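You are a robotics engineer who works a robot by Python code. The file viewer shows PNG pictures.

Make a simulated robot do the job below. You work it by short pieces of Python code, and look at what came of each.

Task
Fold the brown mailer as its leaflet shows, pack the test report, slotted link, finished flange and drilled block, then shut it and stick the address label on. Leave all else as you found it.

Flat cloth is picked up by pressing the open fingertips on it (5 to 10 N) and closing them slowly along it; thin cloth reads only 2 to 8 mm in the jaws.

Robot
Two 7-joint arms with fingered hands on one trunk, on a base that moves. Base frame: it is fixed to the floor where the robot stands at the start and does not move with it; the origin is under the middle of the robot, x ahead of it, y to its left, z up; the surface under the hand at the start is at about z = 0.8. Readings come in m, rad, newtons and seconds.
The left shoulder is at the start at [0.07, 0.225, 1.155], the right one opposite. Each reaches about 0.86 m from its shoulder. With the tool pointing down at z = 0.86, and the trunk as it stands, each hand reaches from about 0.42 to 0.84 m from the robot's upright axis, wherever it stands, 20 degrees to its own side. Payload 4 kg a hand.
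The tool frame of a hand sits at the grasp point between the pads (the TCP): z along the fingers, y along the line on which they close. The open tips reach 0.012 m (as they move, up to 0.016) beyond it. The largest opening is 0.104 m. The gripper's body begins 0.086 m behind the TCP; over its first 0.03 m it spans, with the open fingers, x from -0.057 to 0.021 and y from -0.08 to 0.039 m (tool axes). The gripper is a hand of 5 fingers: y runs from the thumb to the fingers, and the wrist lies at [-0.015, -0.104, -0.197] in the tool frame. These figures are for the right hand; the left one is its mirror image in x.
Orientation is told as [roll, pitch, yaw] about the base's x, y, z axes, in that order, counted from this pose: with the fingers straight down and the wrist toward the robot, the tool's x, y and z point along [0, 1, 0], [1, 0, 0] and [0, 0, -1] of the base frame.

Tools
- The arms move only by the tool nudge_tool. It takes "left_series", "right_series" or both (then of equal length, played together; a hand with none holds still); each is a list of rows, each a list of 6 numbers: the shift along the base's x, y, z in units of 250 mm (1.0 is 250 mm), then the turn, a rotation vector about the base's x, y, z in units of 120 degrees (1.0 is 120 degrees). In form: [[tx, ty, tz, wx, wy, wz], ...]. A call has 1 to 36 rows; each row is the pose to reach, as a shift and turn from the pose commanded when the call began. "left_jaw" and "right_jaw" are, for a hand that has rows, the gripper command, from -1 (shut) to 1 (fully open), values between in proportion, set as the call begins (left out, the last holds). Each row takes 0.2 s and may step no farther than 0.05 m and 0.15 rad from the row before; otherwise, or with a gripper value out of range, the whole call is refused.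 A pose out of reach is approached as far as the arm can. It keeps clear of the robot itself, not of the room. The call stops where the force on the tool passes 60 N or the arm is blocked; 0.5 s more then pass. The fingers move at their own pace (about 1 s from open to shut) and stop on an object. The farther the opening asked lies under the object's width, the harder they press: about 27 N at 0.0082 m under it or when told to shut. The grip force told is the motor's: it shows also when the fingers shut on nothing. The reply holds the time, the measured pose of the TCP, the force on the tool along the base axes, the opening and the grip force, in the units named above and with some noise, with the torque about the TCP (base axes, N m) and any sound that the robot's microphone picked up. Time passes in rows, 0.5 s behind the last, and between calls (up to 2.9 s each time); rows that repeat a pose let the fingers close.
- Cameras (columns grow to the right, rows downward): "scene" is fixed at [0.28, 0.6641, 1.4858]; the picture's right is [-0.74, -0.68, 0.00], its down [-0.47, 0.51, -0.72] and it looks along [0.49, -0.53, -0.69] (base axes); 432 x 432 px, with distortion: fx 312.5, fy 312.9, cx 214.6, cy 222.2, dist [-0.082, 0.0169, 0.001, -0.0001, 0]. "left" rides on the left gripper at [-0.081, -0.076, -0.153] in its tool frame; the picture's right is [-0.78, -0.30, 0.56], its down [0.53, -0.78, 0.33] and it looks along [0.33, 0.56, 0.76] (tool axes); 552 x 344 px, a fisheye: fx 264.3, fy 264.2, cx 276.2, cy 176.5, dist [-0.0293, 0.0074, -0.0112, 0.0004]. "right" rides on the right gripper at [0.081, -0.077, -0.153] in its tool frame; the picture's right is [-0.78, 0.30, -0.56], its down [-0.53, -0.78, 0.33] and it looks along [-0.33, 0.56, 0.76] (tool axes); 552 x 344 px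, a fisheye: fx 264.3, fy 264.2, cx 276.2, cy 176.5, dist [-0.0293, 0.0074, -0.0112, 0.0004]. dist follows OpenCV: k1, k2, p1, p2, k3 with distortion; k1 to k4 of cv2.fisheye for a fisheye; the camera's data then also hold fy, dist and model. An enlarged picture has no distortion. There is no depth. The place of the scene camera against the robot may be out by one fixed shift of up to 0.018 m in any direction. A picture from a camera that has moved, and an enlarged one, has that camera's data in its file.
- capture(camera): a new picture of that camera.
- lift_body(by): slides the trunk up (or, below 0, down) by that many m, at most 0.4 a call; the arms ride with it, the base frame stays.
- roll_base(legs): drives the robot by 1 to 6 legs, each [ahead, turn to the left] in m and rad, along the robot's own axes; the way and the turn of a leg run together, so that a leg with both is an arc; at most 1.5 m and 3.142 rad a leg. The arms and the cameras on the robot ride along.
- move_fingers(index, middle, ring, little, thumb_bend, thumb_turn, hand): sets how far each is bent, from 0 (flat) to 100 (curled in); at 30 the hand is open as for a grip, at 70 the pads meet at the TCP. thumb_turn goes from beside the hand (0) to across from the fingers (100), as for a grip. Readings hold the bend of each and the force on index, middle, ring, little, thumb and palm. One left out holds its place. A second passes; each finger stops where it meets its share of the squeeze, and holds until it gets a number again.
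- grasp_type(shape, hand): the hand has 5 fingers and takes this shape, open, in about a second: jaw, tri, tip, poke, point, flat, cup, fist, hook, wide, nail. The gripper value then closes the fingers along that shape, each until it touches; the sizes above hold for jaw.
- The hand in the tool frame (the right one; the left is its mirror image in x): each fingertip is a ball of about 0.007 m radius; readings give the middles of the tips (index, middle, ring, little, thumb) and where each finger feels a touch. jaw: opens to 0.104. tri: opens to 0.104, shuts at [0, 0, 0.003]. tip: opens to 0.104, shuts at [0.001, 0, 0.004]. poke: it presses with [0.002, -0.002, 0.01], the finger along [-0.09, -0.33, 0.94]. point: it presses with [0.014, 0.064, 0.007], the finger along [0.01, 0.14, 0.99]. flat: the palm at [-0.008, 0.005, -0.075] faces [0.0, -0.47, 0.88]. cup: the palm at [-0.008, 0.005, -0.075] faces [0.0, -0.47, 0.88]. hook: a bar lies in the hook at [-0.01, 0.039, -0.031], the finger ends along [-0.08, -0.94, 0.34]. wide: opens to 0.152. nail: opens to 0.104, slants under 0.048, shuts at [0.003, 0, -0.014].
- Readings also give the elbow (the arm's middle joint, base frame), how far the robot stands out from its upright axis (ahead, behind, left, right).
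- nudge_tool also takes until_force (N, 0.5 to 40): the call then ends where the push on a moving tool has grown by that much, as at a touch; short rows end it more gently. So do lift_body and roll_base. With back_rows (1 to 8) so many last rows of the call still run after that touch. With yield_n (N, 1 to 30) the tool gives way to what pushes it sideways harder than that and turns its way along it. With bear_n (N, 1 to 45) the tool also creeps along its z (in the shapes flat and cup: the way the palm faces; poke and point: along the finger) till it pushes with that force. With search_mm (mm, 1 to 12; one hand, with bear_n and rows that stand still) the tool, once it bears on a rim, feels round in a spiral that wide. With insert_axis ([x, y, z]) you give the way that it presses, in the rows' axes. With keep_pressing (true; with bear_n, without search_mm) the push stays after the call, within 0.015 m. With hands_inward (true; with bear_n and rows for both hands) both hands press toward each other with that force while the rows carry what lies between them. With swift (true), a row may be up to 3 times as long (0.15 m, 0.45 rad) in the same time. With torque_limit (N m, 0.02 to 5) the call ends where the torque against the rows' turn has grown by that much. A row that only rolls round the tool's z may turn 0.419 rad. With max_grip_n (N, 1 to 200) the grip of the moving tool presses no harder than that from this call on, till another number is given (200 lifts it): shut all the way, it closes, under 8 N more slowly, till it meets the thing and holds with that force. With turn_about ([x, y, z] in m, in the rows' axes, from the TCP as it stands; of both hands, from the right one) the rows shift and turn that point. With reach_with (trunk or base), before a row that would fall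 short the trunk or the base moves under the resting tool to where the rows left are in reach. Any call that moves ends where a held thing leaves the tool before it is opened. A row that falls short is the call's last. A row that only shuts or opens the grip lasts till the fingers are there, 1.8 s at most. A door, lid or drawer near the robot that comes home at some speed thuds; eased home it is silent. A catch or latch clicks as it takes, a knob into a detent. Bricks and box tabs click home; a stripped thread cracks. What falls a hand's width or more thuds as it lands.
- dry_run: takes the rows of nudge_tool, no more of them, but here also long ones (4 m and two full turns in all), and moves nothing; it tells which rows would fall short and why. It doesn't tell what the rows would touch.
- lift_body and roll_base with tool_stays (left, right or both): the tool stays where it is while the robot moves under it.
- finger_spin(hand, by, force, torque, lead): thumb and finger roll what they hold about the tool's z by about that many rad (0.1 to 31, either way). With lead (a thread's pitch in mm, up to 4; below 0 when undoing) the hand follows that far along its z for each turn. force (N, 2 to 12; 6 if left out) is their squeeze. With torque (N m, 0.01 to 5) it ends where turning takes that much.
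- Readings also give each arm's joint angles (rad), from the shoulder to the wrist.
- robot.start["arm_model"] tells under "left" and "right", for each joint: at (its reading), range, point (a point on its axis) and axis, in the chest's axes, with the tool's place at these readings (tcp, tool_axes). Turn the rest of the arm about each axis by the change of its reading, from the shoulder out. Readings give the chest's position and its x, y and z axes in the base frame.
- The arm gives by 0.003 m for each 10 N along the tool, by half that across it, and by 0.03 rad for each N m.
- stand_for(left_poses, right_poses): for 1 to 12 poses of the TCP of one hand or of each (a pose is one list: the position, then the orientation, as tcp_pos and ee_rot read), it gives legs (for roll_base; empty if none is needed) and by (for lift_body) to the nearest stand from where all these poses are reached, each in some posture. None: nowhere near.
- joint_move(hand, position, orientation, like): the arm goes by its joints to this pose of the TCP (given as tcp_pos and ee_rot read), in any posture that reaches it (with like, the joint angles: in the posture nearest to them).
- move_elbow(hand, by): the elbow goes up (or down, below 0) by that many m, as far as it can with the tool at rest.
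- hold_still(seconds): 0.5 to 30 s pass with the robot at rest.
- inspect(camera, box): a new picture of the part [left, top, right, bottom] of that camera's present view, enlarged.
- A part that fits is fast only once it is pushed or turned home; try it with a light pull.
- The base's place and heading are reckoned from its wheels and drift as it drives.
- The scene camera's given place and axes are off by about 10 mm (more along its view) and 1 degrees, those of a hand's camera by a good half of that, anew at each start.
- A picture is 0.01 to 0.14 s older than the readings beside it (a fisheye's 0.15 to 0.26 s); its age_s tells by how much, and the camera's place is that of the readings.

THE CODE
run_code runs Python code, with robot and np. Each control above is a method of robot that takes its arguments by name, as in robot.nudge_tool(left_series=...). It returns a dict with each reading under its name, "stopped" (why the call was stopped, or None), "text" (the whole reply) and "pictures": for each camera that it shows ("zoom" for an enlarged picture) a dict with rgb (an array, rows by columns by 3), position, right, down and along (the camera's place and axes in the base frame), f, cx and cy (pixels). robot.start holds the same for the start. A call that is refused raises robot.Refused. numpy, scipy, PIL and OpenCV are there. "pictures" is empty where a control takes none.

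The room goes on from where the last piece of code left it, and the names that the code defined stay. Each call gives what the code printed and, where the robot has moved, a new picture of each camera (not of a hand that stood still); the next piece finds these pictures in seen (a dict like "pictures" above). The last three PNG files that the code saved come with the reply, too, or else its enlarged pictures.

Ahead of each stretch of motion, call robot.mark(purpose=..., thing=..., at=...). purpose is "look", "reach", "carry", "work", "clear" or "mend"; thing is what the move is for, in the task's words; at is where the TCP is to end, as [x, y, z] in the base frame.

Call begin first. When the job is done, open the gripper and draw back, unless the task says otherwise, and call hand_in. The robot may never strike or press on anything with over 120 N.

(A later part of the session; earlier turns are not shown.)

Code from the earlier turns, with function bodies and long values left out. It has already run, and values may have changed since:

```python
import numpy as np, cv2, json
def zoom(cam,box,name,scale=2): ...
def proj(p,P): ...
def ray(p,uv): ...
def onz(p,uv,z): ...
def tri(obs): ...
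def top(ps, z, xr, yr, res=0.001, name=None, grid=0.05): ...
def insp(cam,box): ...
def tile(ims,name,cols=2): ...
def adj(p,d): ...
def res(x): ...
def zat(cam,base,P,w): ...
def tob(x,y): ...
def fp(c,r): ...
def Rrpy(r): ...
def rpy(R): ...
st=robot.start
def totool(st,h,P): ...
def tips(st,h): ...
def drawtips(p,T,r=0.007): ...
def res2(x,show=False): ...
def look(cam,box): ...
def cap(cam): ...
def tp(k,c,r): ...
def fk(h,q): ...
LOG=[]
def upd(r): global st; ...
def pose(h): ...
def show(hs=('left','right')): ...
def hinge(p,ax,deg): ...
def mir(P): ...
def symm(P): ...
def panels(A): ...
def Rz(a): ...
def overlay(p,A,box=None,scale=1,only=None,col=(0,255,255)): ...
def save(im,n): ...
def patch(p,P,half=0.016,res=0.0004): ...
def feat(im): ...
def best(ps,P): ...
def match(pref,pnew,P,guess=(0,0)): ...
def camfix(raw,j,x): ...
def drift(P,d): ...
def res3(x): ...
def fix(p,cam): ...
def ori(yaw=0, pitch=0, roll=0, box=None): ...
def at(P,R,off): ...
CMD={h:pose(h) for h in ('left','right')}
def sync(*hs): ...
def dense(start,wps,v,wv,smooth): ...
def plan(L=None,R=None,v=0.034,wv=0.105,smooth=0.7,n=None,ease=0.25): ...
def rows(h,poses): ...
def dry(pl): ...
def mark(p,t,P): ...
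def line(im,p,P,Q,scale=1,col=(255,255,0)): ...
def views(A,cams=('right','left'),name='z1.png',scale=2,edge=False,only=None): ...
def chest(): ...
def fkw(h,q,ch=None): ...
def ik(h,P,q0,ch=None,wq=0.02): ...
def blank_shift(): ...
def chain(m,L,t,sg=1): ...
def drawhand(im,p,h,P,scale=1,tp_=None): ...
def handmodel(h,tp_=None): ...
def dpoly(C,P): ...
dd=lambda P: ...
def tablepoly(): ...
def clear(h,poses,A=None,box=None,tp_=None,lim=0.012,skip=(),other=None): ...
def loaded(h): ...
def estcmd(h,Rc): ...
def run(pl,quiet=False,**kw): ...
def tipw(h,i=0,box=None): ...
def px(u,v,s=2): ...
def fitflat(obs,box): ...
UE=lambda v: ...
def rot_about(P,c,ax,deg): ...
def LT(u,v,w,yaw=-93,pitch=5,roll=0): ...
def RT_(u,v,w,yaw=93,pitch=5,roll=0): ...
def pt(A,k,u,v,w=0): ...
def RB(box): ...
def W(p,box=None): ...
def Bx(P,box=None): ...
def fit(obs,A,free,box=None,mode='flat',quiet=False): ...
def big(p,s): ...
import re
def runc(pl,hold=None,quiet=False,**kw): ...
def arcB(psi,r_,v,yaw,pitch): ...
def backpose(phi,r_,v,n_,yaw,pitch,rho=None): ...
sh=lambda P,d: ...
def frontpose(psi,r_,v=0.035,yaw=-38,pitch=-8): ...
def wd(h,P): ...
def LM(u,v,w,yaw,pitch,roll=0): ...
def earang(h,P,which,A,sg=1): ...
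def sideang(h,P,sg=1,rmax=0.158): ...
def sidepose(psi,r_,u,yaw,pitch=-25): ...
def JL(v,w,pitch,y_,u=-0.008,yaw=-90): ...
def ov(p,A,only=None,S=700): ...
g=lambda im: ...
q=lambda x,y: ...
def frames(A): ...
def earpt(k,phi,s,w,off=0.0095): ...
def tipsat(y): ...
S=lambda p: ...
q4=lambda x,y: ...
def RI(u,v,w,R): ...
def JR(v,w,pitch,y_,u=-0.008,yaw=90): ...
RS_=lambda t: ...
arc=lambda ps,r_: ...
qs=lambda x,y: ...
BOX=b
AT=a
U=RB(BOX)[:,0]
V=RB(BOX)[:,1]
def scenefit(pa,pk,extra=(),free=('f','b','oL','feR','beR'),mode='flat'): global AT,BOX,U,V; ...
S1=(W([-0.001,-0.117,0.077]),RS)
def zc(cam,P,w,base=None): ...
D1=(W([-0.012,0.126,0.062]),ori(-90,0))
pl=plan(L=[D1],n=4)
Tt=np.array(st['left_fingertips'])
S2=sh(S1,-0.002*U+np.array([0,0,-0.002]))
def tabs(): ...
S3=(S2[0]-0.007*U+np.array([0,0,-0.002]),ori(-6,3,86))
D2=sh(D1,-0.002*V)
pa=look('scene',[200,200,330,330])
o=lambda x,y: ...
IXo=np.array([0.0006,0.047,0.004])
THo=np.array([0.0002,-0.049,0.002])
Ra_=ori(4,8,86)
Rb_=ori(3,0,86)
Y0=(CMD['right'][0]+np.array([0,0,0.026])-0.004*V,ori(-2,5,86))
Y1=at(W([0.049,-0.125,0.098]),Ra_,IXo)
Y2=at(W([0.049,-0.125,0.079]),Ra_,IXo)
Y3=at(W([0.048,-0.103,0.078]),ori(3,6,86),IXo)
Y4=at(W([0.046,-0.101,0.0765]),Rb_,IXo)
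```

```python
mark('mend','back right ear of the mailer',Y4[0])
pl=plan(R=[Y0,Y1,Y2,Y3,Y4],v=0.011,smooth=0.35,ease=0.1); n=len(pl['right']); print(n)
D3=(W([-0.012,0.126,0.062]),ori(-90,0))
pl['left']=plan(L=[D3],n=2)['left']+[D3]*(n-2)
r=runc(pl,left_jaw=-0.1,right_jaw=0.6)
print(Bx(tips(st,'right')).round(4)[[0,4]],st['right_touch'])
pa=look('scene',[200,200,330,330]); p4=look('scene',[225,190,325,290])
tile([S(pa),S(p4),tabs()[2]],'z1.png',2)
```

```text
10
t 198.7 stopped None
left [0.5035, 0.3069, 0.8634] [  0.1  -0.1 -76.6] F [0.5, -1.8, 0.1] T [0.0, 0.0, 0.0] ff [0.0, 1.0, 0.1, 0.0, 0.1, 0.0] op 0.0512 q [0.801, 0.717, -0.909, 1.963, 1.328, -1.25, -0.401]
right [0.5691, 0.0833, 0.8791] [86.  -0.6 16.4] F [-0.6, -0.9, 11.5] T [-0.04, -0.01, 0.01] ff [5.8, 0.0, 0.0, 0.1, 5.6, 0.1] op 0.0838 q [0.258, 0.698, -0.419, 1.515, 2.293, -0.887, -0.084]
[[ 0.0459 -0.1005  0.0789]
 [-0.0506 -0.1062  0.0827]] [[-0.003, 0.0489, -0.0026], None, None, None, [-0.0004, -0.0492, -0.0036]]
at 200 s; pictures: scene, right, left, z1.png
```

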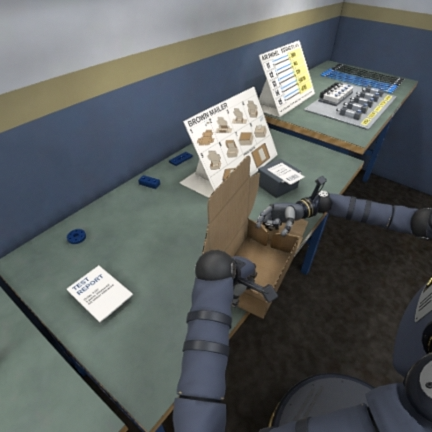

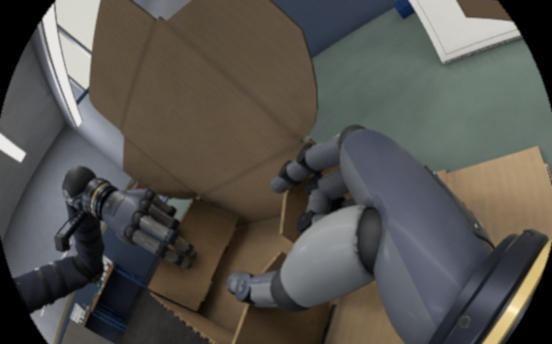

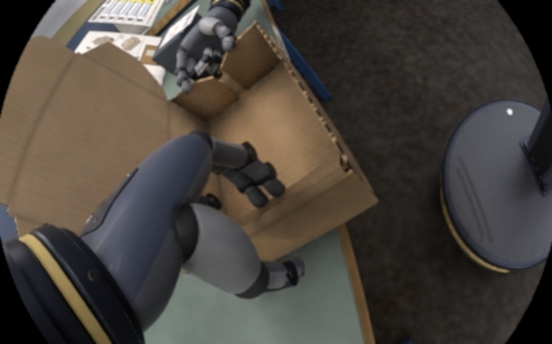

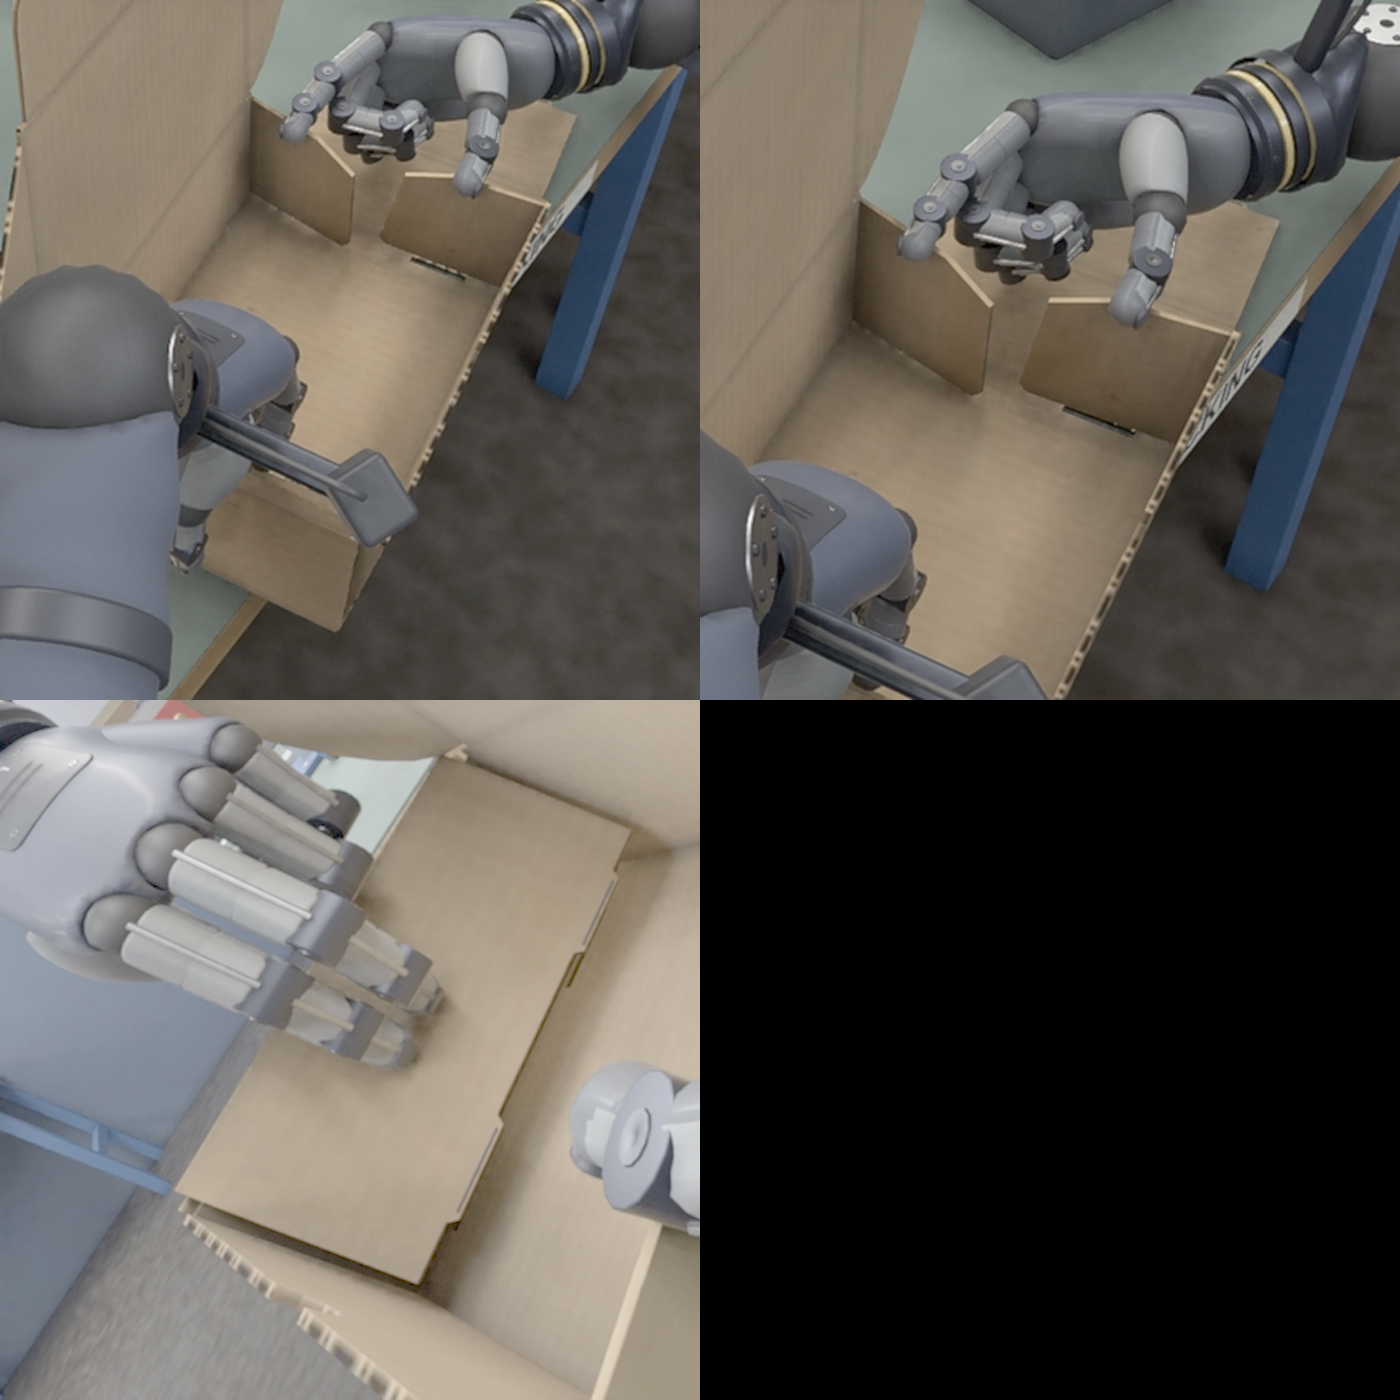

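```python
Y5=sh(Y4,0.003*U+np.array([0,0,-0.002]))
D4=(W([-0.013,0.125,0.055]),ori(-90,0))
mark('work','left inner wall of the mailer',D4[0])
r=runc({'left':plan(L=[D4],n=3)['left']+[D4]*6,'right':plan(R=[Y5],n=2)['right']+[Y5]*7},left_jaw=-1,right_jaw=0.25,max_grip_n=16)
print(Bx(tips(st,'left')).round(4),st['left_touch'],st['right_touch'])
pa=look('scene',[200,200,330,330])
tile(tabs()+[S(pa)],'z1.png',2)
```

```text
right off by [0.0013 0.0003 0.0063] 0.018
NOTE ['stopped in row 4 (right hand): the held thing left the tool; the commanded pose is now the measured one']
left off by [-0.0014  0.0037 -0.0009] 0.004
right off by [-0.0012  0.0005  0.0027] 0.012
t 202.9 stopped None
left [0.503, 0.3099, 0.8557] [ -0.1   0.2 -76.6] F [-1.8, 8.7, 1.7] T [-0.01, 0.02, -0.01] ff [2.2, 2.4, 0.0, 0.0, 12.9, 0.1] op 0.0142 q [0.791, 0.723, -0.913, 1.96, 1.321, -1.244, -0.41]
right [0.5722, 0.0841, 0.8785] [85.5 -0.5 16.5] F [-0.4, 0.0, 17.3] T [-0.08, -0.1, -0.01] ff [8.7, 0.0, 0.0, 0.0, 8.4, 0.0] op 0.0647 q [0.272, 0.705, -0.438, 1.506, 2.306, -0.881, -0.094]
[[-0.0219  0.1094  0.0514]
 [-0.0043  0.1089  0.0505]
 [ 0.0109  0.1347  0.1188]
 [ 0.0231  0.1341  0.1239]
 [-0.0135  0.1302  0.0532]] [[-0.0082, 0.0139, 0.0036], [0.0095, 0.0141, 0.0031], None, None, [-0.0006, 0.004, 0.0012]] [[-0.004, 0.0439, -0.0102], None, None, None, [-0.0054, -0.0376, -0.0006]]
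at 203 s; pictures: scene, right, left, z1.png
```

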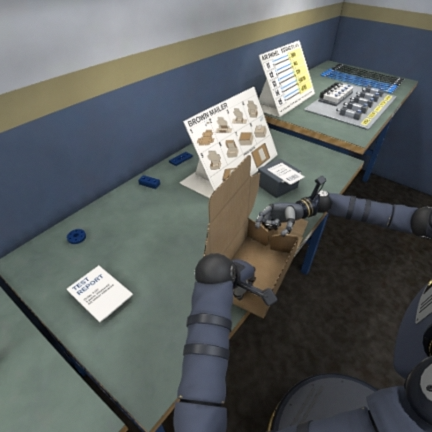

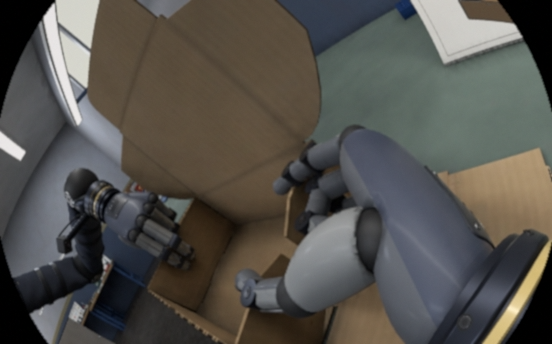

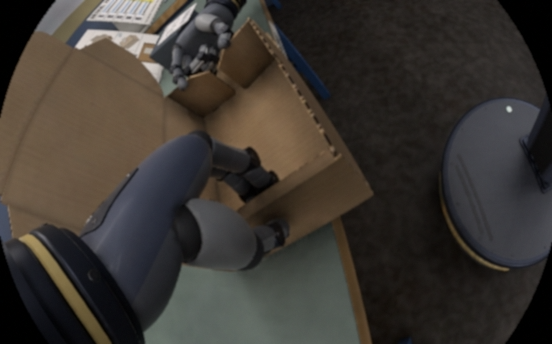

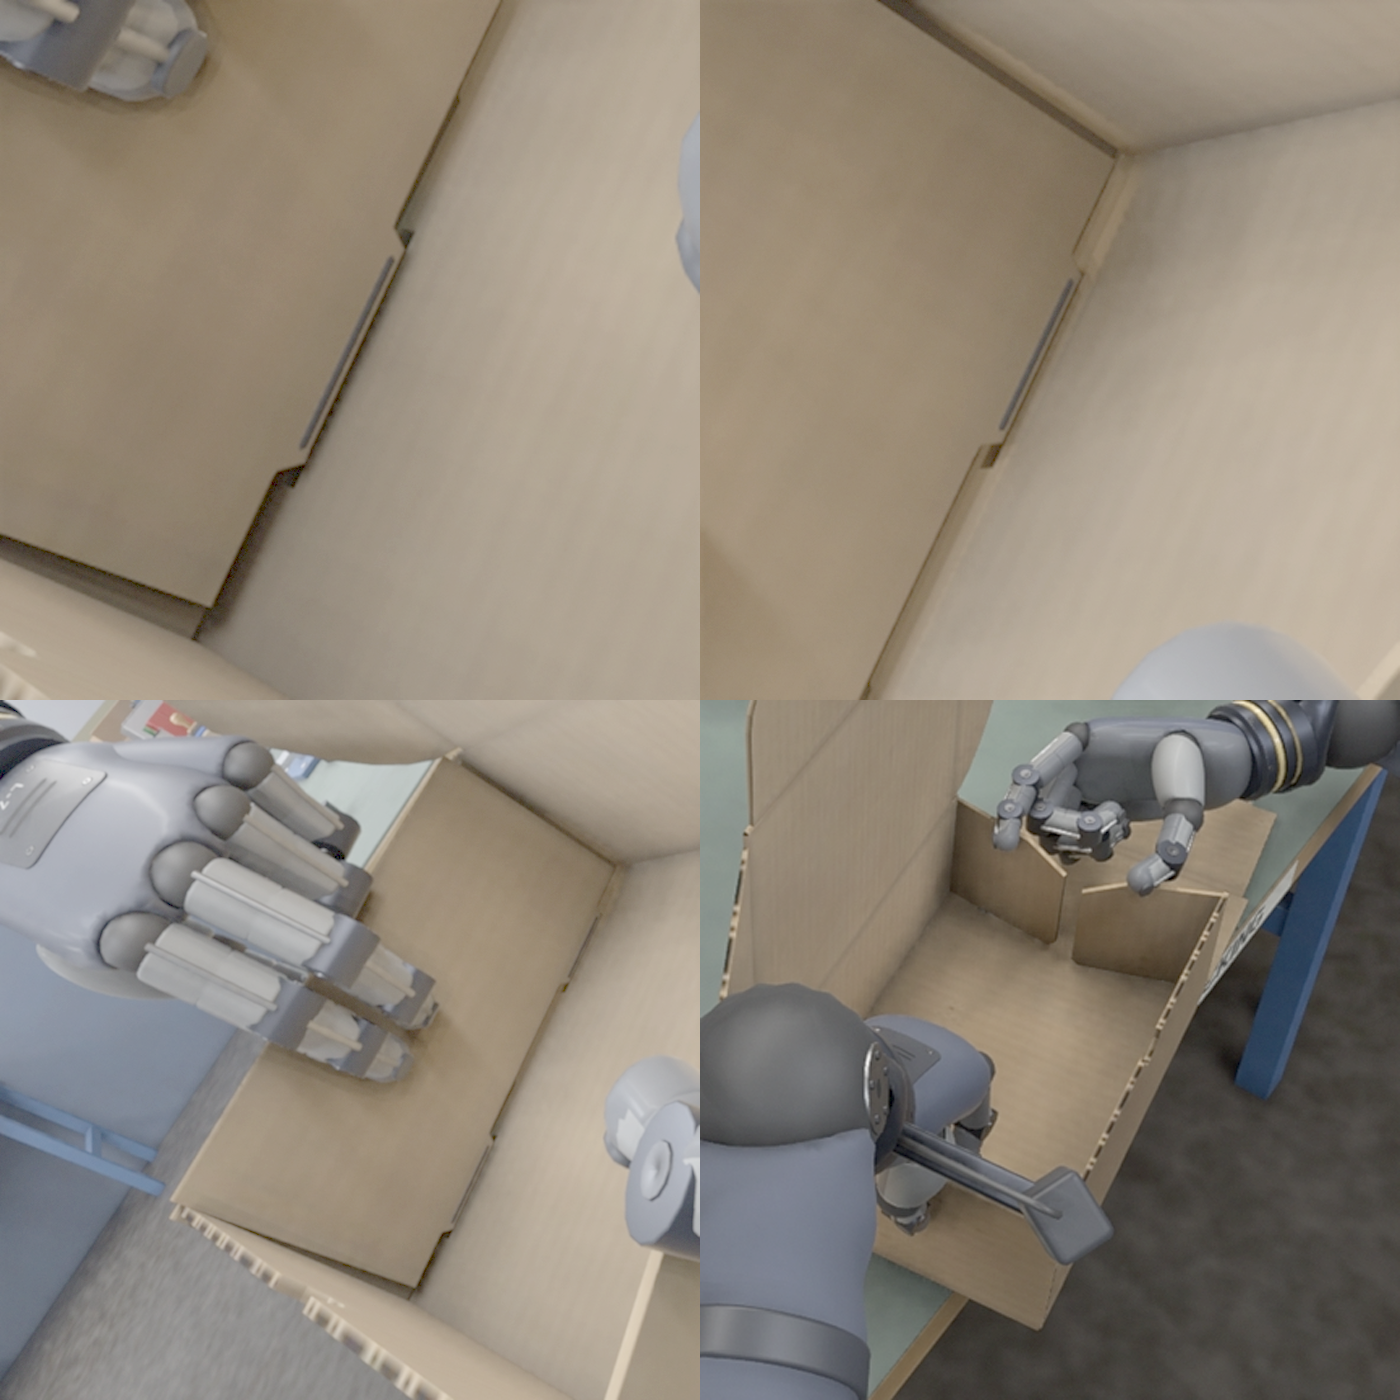

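```python
D5=(W([-0.013,0.1305,0.050]),ori(-90,0)); D6=(W([-0.013,0.1305,0.026]),ori(-90,0))
mark('work','tabs of the left inner wall',D6[0])
pl=plan(L=[D5,D6],n=9,ease=0,smooth=0.3)
r=runc(pl,until_force=34)
print(Bx(tips(st,'left')).round(4),st['left_touch'],st['right_touch'])
pa=look('scene',[200,200,330,330])
tile(tabs()+[S(pa)],'z1.png',2)
```

```text
left off by [ 0.0022 -0.0002  0.0259] 0.038
NOTE ["stopped in row 9 (left hand): the force on the tool changed by as much as was asked; the commanded pose now lies on the row's line, as far along as the tool got"]
t 205.3 stopped stopped in row 9 (left hand): the force on the tool changed by as much as was asked; the commanded pose now lies on the row's line, as far along as the tool got
left [0.5053, 0.3113, 0.8535] [  1.8  -1.1 -77.1] F [-2.9, 3.2, 3.5] T [0.08, -0.19, -0.08] ff [4.4, 4.2, 6.6, 0.0, 13.3, 0.0] op 0.0126 q [0.768, 0.738, -0.904, 1.967, 1.312, -1.206, -0.445]
right [0.5725, 0.0841, 0.8798] [85.8 -1.1 16.5] F [-0.4, -1.0, 6.3] T [-0.03, -0.05, -0.04] ff [4.0, 0.1, 0.0, 0.0, 2.3, 0.0] op 0.0627 q [0.272, 0.702, -0.431, 1.506, 2.306, -0.885, -0.101]
[[-0.0194  0.1102  0.0494]
 [-0.0037  0.1097  0.0506]
 [ 0.0122  0.1349  0.1187]
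 [ 0.0241  0.1376  0.1238]
 [-0.012   0.1299  0.0505]] [[-0.0086, 0.0147, 0.0036], [0.0083, 0.0148, 0.0016], [0.0299, 0.0087, -0.0349], None, [-0.0005, 0.0054, 0.0018]] [[-0.0063, 0.0462, -0.011], None, None, None, [-0.0048, -0.0433, -0.0002]]
at 205 s; pictures: scene, left, z1.png
```

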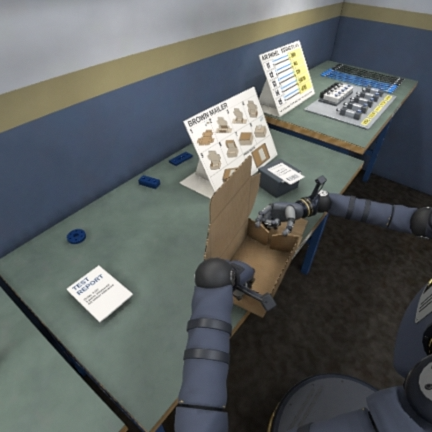

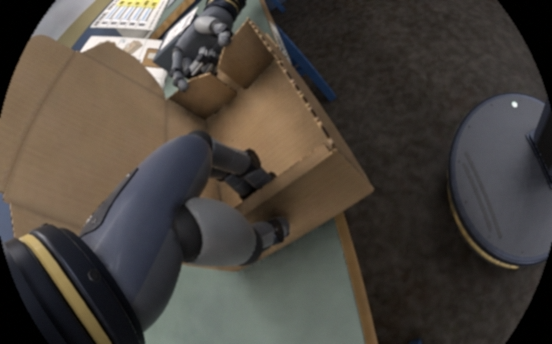

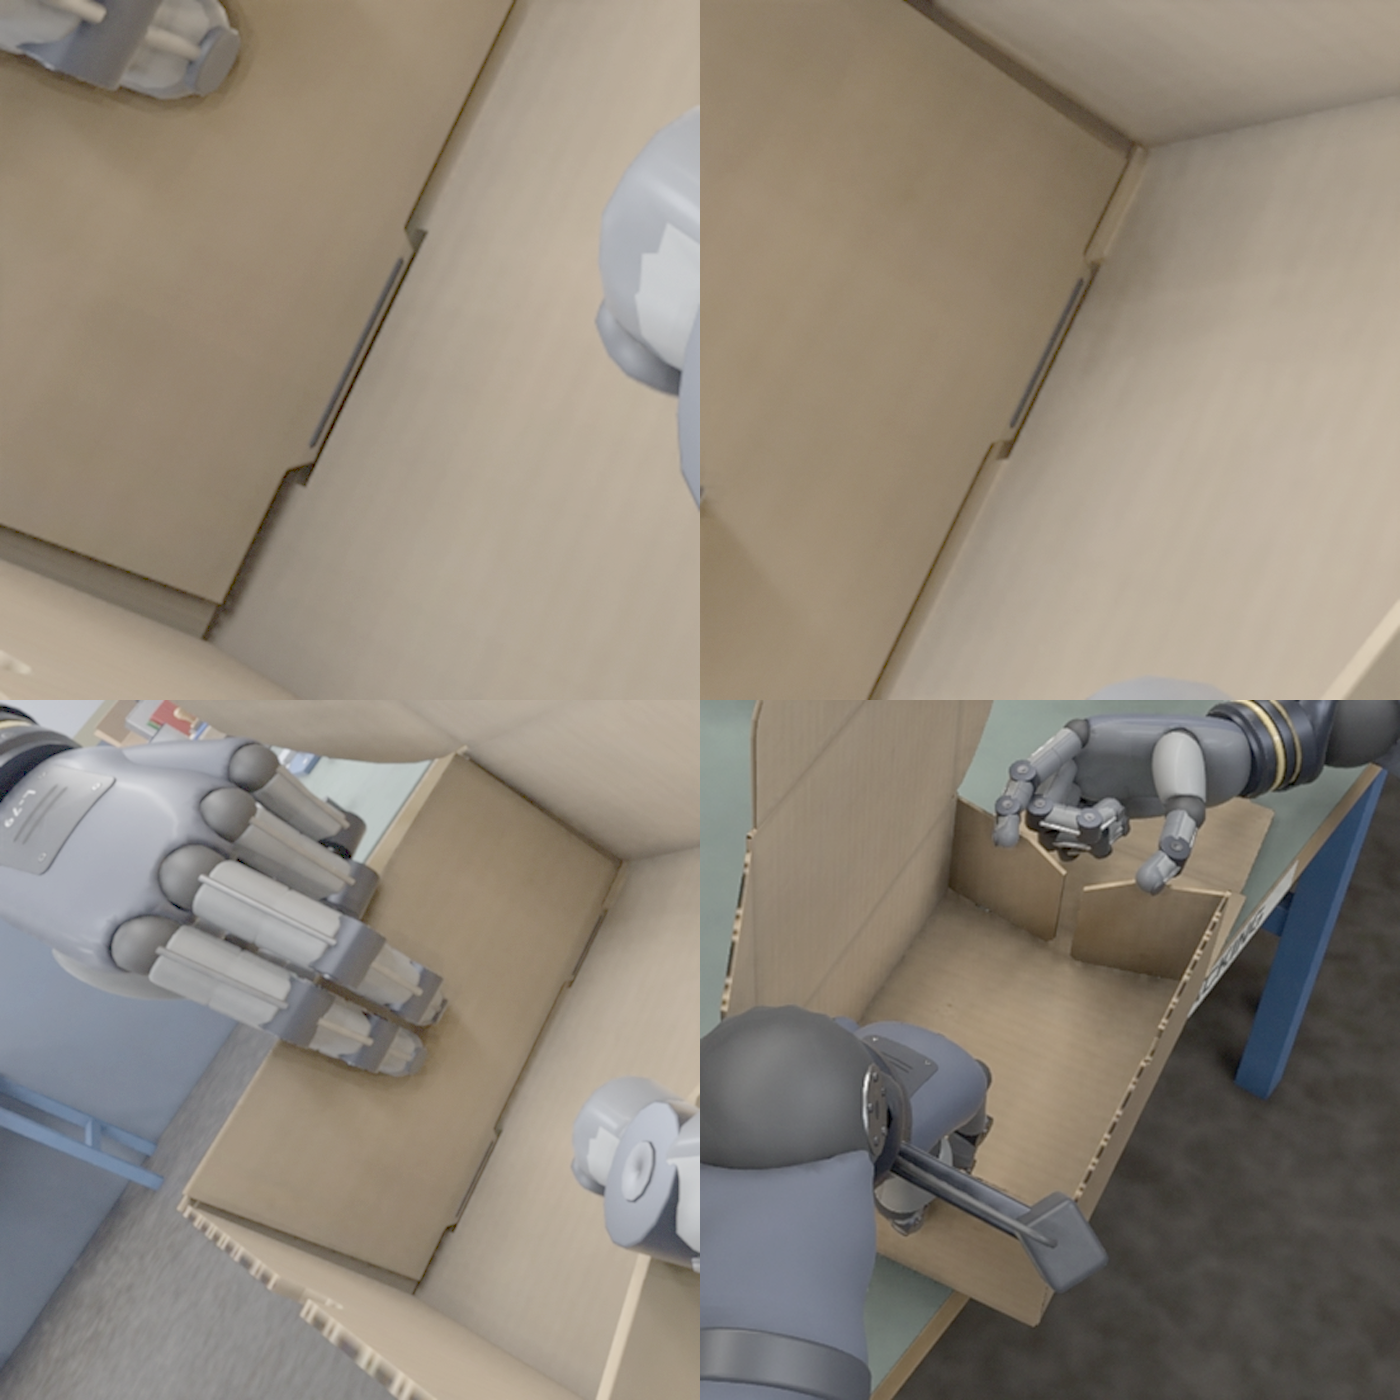

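```python
pR=cap('right')
zs=[zc('right',W(P),w,pR) for P,w in (([-0.042,0.117,0.0],24),([0.042,0.117,0.0],24),([-0.078,0.12,0.078],24))]
zl=zc('left',W([-0.078,0.121,0.078]),36)
def SS(p):
    im=S(p).astype(np.float32); lo,hi=np.percentile(im,0.5),np.percentile(im,99.5); return np.clip((im-lo)/(hi-lo)*255,0,255).astype(np.uint8)
tile([SS(z) for z in zs+[zl]],'z1.png',2)
print(Bx(pR['position']),Bx(zl['position']))
```

```text
[-0.05933607 -0.25098325  0.16188907] [-0.09764281  0.20655944  0.20472276]
at 205 s; pictures: z1.png
```

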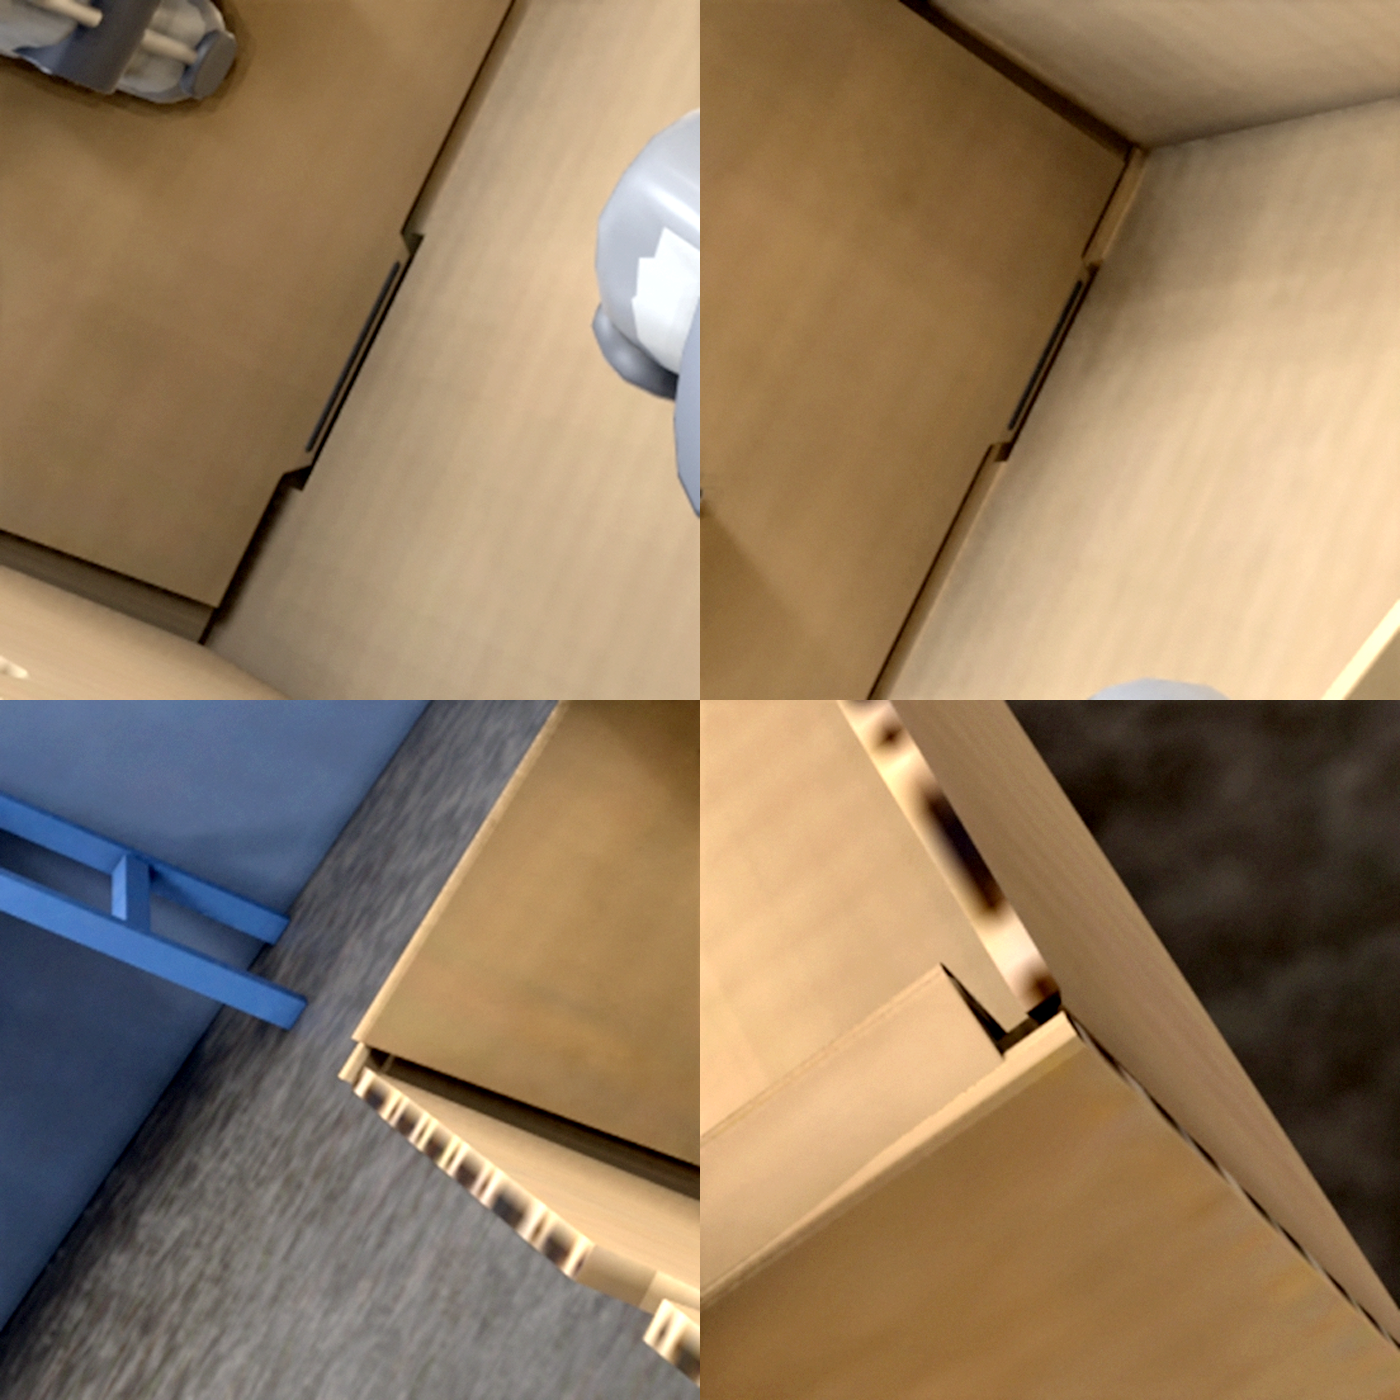

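```python
def ptu(p,uv,u):
    d=RB(BOX).T@ray(p,uv); o_=Bx(p['position']); t=(u-o_[0])/d[0]; return o_+t*d
def ptw(p,uv,w=0):
    d=RB(BOX).T@ray(p,uv); o_=Bx(p['position']); t=(w-o_[2])/d[2]; return o_+t*d
def ptv(p,uv,v):
    d=RB(BOX).T@ray(p,uv); o_=Bx(p['position']); t=(v-o_[1])/d[1]; return o_+t*d
zf=zs[1]; zn=zs[0]; f_=lambda x,y:q(x-700,y)
s1,s2=ptw(zf,f_(1004,461)),ptw(zf,f_(1099,264)); print('far slot',s1,s2)
t1,t2=ptw(zf,f_(1008,441)),ptw(zf,f_(1089,262)); print('far tab on w=0',t1,t2)
print('far tab centre',ptu(zf,f_(1048.5,351.5),(s1[0]+s2[0])/2))
s3,s4=ptw(zn,q(303,490)),ptw(zn,q(424,235)); print('near slot',s3,s4)
print('near tab on w=0',ptw(zn,q(309,465)),ptw(zn,q(409,255)))
for v_ in (0.114,0.116,0.118,0.12):
    vv=v_+(s3[1]-0.115)
    print(v_,'tab',ptv(zn,q(309,465),vv).round(4),'bead',ptv(zn,q(311,450),vv).round(4),'wall',ptv(zn,q(284,474),vv).round(4),ptv(zn,q(216,607),vv).round(4),'top',ptv(zs[2],q(356,1040-700),vv).round(4))
print('ear foot',ptw(zn,q(203,642)).round(4),'back corner',ptw(zf,f_(1146,148)).round(4))
```

```text
far slot [0.02414673 0.11622003 0.        ] [0.05640428 0.11622094 0.        ]
far tab on w=0 [0.0273257  0.11808963 0.        ] [0.05702804 0.12001287 0.        ]
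far tab centre [0.0402755  0.11325196 0.00252822]
near slot [-0.05966907  0.11474483  0.        ] [-0.02692183  0.11526957  0.        ]
near tab on w=0 [-0.0568617   0.11650234  0.        ] [-0.02977677  0.11690191  0.        ]
0.114 tab [-0.0569  0.1137  0.0012] bead [-0.0553  0.1137  0.0019] wall [-0.0589  0.1137  0.0038] [-0.0749  0.1137  0.0042] top [-0.0778  0.1137  0.0807]
0.116 tab [-0.0569  0.1157  0.0003] bead [-0.0553  0.1157  0.001 ] wall [-0.0589  0.1157  0.003 ] [-0.075   0.1157  0.0034] top [-0.0779  0.1157  0.0803]
0.118 tab [-0.0569  0.1177 -0.0005] bead [-5.520e-02  1.177e-01  1.000e-04] wall [-0.0589  0.1177  0.0021] [-0.0751  0.1177  0.0025] top [-0.078   0.1177  0.0798]
0.12 tab [-0.0568  0.1197 -0.0014] bead [-0.0552  0.1197 -0.0007] wall [-0.0589  0.1197  0.0012] [-0.0752  0.1197  0.0017] top [-0.0781  0.1197  0.0794]
ear foot [-0.0792  0.1224  0.    ] back corner [0.0771 0.1194 0.    ]
at 205 s; pictures: none, as the robot has not moved
```

```python
keys=set()
for L_ in LOG:
    keys|=set(L_.keys())
    for l in L_.get('text','').split('\n'):
        if re.search('click|sound|heard|thud|crack|snap|micro',l): print(L_.get('time'),l)
print(sorted(keys))
print(robot.start.keys())
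print(robot.start['text'][-1500:])
```

```text
['chest axes', 'chest position', "left joints allow a turn about the tool's z of", 'left_bend', 'left_ee_rot', 'left_elbow', 'left_finger forces', 'left_fingertips', 'left_ft_force', 'left_ft_torque', 'left_gripper_force', 'left_joint angles', 'left_mean force', 'left_opening', 'left_shape', 'left_still pressing with', 'left_tcp_pos', 'left_touch', "right joints allow a turn about the tool's z of", 'right_bend', 'right_ee_rot', 'right_elbow', 'right_finger forces', 'right_fingertips', 'right_ft_force', 'right_ft_torque', 'right_gripper_force', 'right_joint angles', 'right_mean force', 'right_opening', 'right_shape', 'right_still pressing with', 'right_tcp_pos', 'right_touch', 'robot x, y, heading', 'stands out', 'stopped', 'stopped in row 2 (left hand)', 'stopped in row 2 (right hand)', 'stopped in row 3 (right hand)', 'stopped in row 4 (right hand)', 'stopped in row 7 (left hand)', 'stopped in row 7 (right hand)', 'stopped in row 9 (left hand)', 'text', 'time', 'trunk travel left (down, up)']
dict_keys(['stopped', 'text', 'time', 'left_tcp_pos', 'left_ee_rot', 'left_ft_force', 'left_ft_torque', 'left_opening', 'left_gripper_force', 'left_shape', 'left_bend', 'left_finger forces', 'left_fingertips', 'left_joint angles', 'left_elbow', 'right_tcp_pos', 'right_ee_rot', 'right_ft_force', 'right_ft_torque', 'right_opening', 'right_gripper_force', 'right_shape', 'right_bend', 'right_finger forces', 'right_fingertips', 'right_joint angles', 'right_elbow', 'trunk travel left (down, up)', 'robot x, y, heading', 'stands out', 'chest position', 'chest axes', 'pictures', 'arm_model'])
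time: 0.0
left_tcp_pos: [0.4841, 0.3423, 1.0608]
left_ee_rot: [0.001, 0.0, -0.001]
left_ft_force: [0.4, 0.4, -0.7]
left_ft_torque: [0.03, 0.02, 0.02]
left_opening: 0.1036
left_gripper_force: 0.1
left_shape: jaw
left_bend: [30.0, 30.0, 30.0, 30.0, 30.0, 97.0]
left_finger forces: [0.1, 0.0, 0.1, 0.0, 0.1, 0.0]
left_fingertips: [[-0.0058, 0.0583, 0.0028], [0.0111, 0.0586, 0.0041], [0.0279, 0.0597, -0.0006], [0.0428, 0.0574, -0.0185], [0.0, -0.0591, 0.0022]]
left_joint angles: [0.822, 1.096, -0.269, 2.108, 1.129, -1.749, 0.604]
left_elbow: [0.198, 0.5166, 1.0643]
right_tcp_pos: [0.6104, -0.0378, 1.0544]
right_ee_rot: [0.0, 0.002, 0.0]
right_ft_force: [0.5, 0.2, 0.7]
right_ft_torque: [-0.02, -0.03, -0.02]
right_opening: 0.1035
right_gripper_force: 0.0
right_shape: jaw
right_bend: [30.0, 30.0, 30.0, 30.0, 30.0, 97.0]
right_finger forces: [0.1, 0.1, 0.0, 0.1, 0.1, 0.0]
right_fingertips: [[0.0058, 0.0579, 0.0031], [-0.0107, 0.0591, 0.0037], [-0.028, 0.0593, 0.0], [-0.0427, 0.0578, -0.0194], [-0.0002, -0.0589, 0.0023]]
right_joint angles: [1.658, 0.384, -1.391, 1.587, -2.086, 1.534, -1.976]
right_elbow: [0.382, -0.3291, 1.1869]
trunk travel left (down, up): [-0.65, 0.29]
robot x, y, heading: [-0.0007, 0.0015, -0.003]
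stands out: [0.686, 0.27, 0.597, 0.399]
chest position: [0.0001, -0.0011, 1.1552]
chest axes: [[1.0, 0.0, -0.0002], [0.0, 1.0, -0.0001], [0.0002, 0.0001, 1.0]]
at 205 s; pictures: none, as the robot has not moved
```

```python
zt=zs[2]
def T3(r_,l_):
    P=tri([(zt,q(r_[0],r_[1]-700)),(zl,q(l_[0]-700,l_[1]-700))]); 
    P=P[0] if isinstance(P,tuple) else P
    return Bx(P).round(4)
print('inner top',T3((358,1041),(942,965)))
print('spine inner top',T3((354,1038),(946,975)))
print('outer top out',T3((340,1075),(1083,1037)),'outer top in',T3((347,1079),(1065,1010)))
print('front top in',T3((368,1072),(1028,1015)),'front top out',T3((355,1090),(1060,995)))
def crop(p,x,y,w,S_=700):
    im=SS(p)[y-w//2:y+w//2,x-w//2:x+w//2]; return cv2.resize(im,(S_,S_),interpolation=cv2.INTER_CUBIC)
tile([crop(zt,365,360,140),crop(zl,300,310,240),crop(zn,300,460,140),crop(zf,385,265,140)],'z1.png',2)
```

```text
inner top [-0.0769  0.1132  0.0807]
spine inner top [-0.0769  0.1142  0.0811]
outer top out [-0.0812  0.1215  0.0785] outer top in [-0.0811  0.119   0.0781]
front top in [-0.0793  0.117   0.077 ] front top out [-0.0814  0.1172  0.0771]
at 205 s; pictures: z1.png
```

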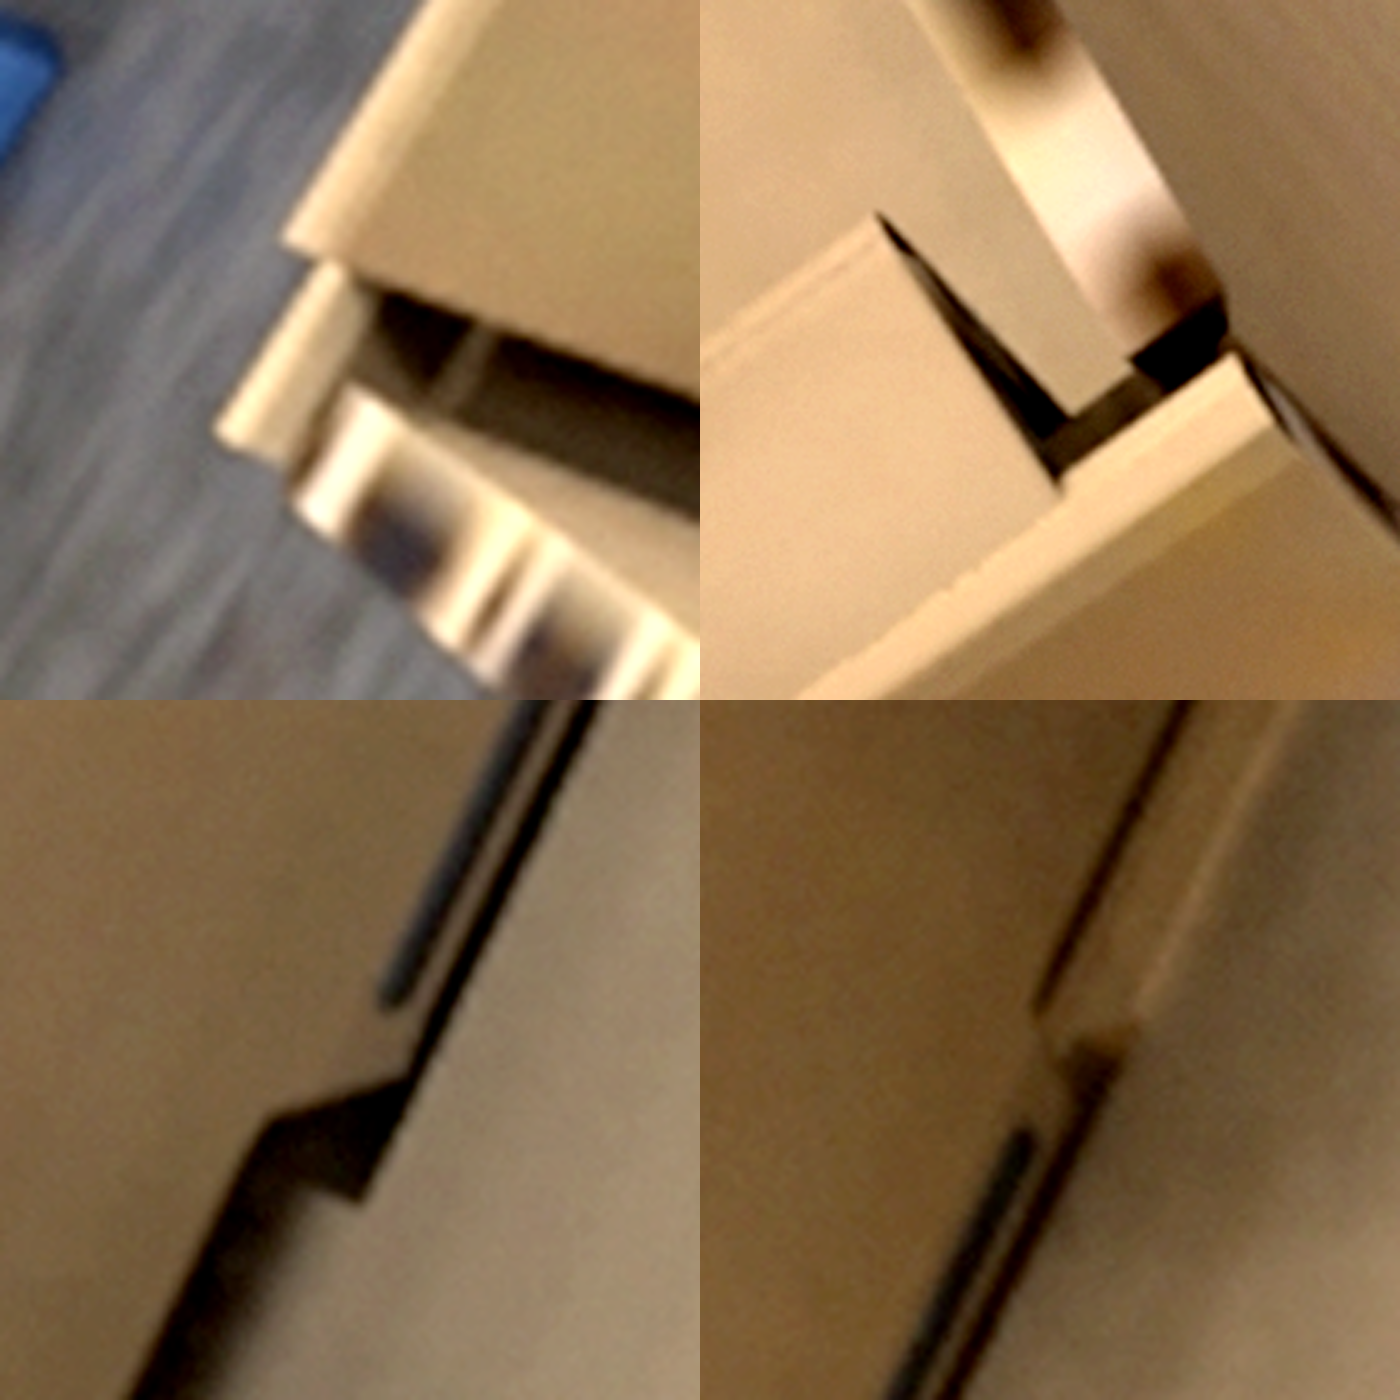

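```python
def gc(p,x,y,w=70,S_=460):
    im=S(p)[y-w//2:y+w//2,x-w//2:x+w//2].astype(np.float32); lo,hi=np.percentile(im,1),np.percentile(im,99)
    im=cv2.resize(np.clip((im-lo)/(hi-lo)*255,0,255).astype(np.uint8),(S_,S_),interpolation=cv2.INTER_CUBIC); return im
cs=[(zn,210,620),(zn,298,475),(zn,412,245),(zf,303,450),(zf,392,262),(zf,435,150)]
tile([gc(*c) for c in cs],'z1.png',3)
print(ptw(zt,q(368,372),0.0758),ptw(zt,q(358,341),0.0795))
```

```text
[-0.08063137  0.12167061  0.0758    ] [-0.07806736  0.11810545  0.0795    ]
at 205 s; pictures: z1.png
```

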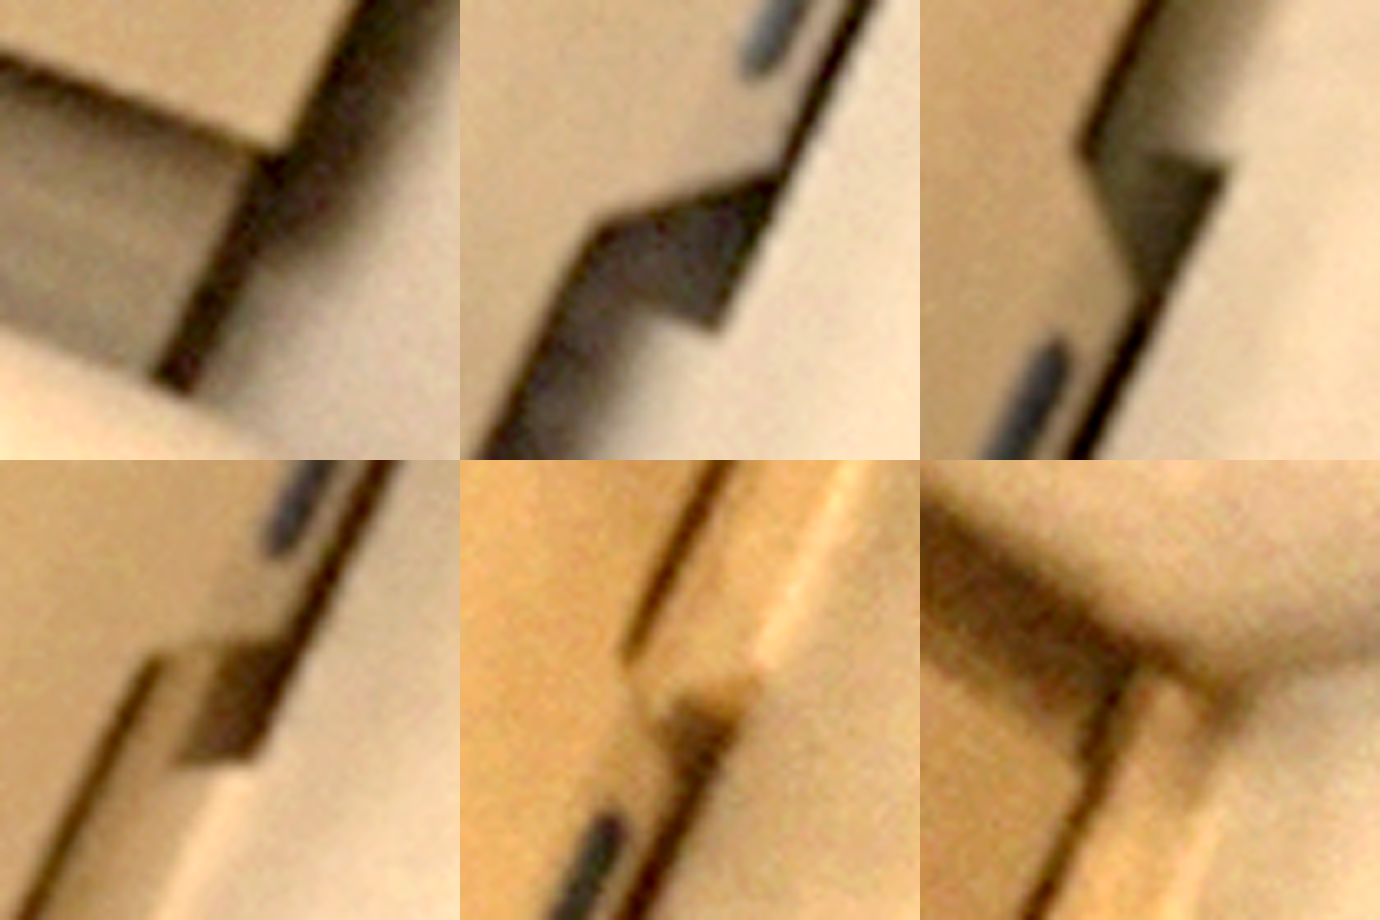

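```python
def cp(i,x,y):
    p,cx,cy=cs[i]; return ptw(p,q(cx-35+(x+.5)/6.571-.5,cy-35+(y+.5)/6.571-.5))[:2]
sl_=np.array([cp(1,258,335),cp(2,315,163),cp(3,252,302),cp(4,302,218)])
rt=np.array([cp(0,282,152),cp(1,138,218),cp(2,158,150),cp(3,150,195),cp(4,162,202),cp(5,158,310)])
tt=np.array([cp(1,318,168),cp(2,218,295),cp(3,278,177),cp(4,208,300)])
print(sl_.round(4),rt.round(4),tt.round(4),sep='\n')
e=sl_[3]-sl_[0]; e/=np.linalg.norm(e); nrm=np.array([-e[1],e[0]]); c0=sl_.mean(0); cam=Bx(zn['position']); cu=(cam[:2]-c0)@e; cv=(cam[:2]-c0)@nrm; H=cam[2]
for nm_,P in (('roots',rt[1:5]),('corners',rt[[0,5]]),('tips',tt)):
    m=P.mean(0)-c0; mu,mv=m@e,m@nrm; k=mu/(mu-cu); print(nm_,'h mm',round(k*H*1000,2),'delta mm',round((mv-k*(mv-cv))*1000,2))
```

```text
[[-0.0598  0.115 ]
 [-0.0268  0.1152]
 [ 0.0242  0.1157]
 [ 0.0571  0.1157]]
[[-0.0753  0.123 ]
 [-0.0588  0.1229]
 [-0.0273  0.1229]
 [ 0.0269  0.1235]
 [ 0.0581  0.1235]
 [ 0.0753  0.125 ]]
[[-0.0568  0.1159]
 [-0.0297  0.1168]
 [ 0.0272  0.1174]
 [ 0.0552  0.1186]]
roots h mm 2.91 delta mm 1.08
corners h mm 3.57 delta mm 0.36
tips h mm 0.85 delta mm -0.17
at 205 s; pictures: none, as the robot has not moved
```

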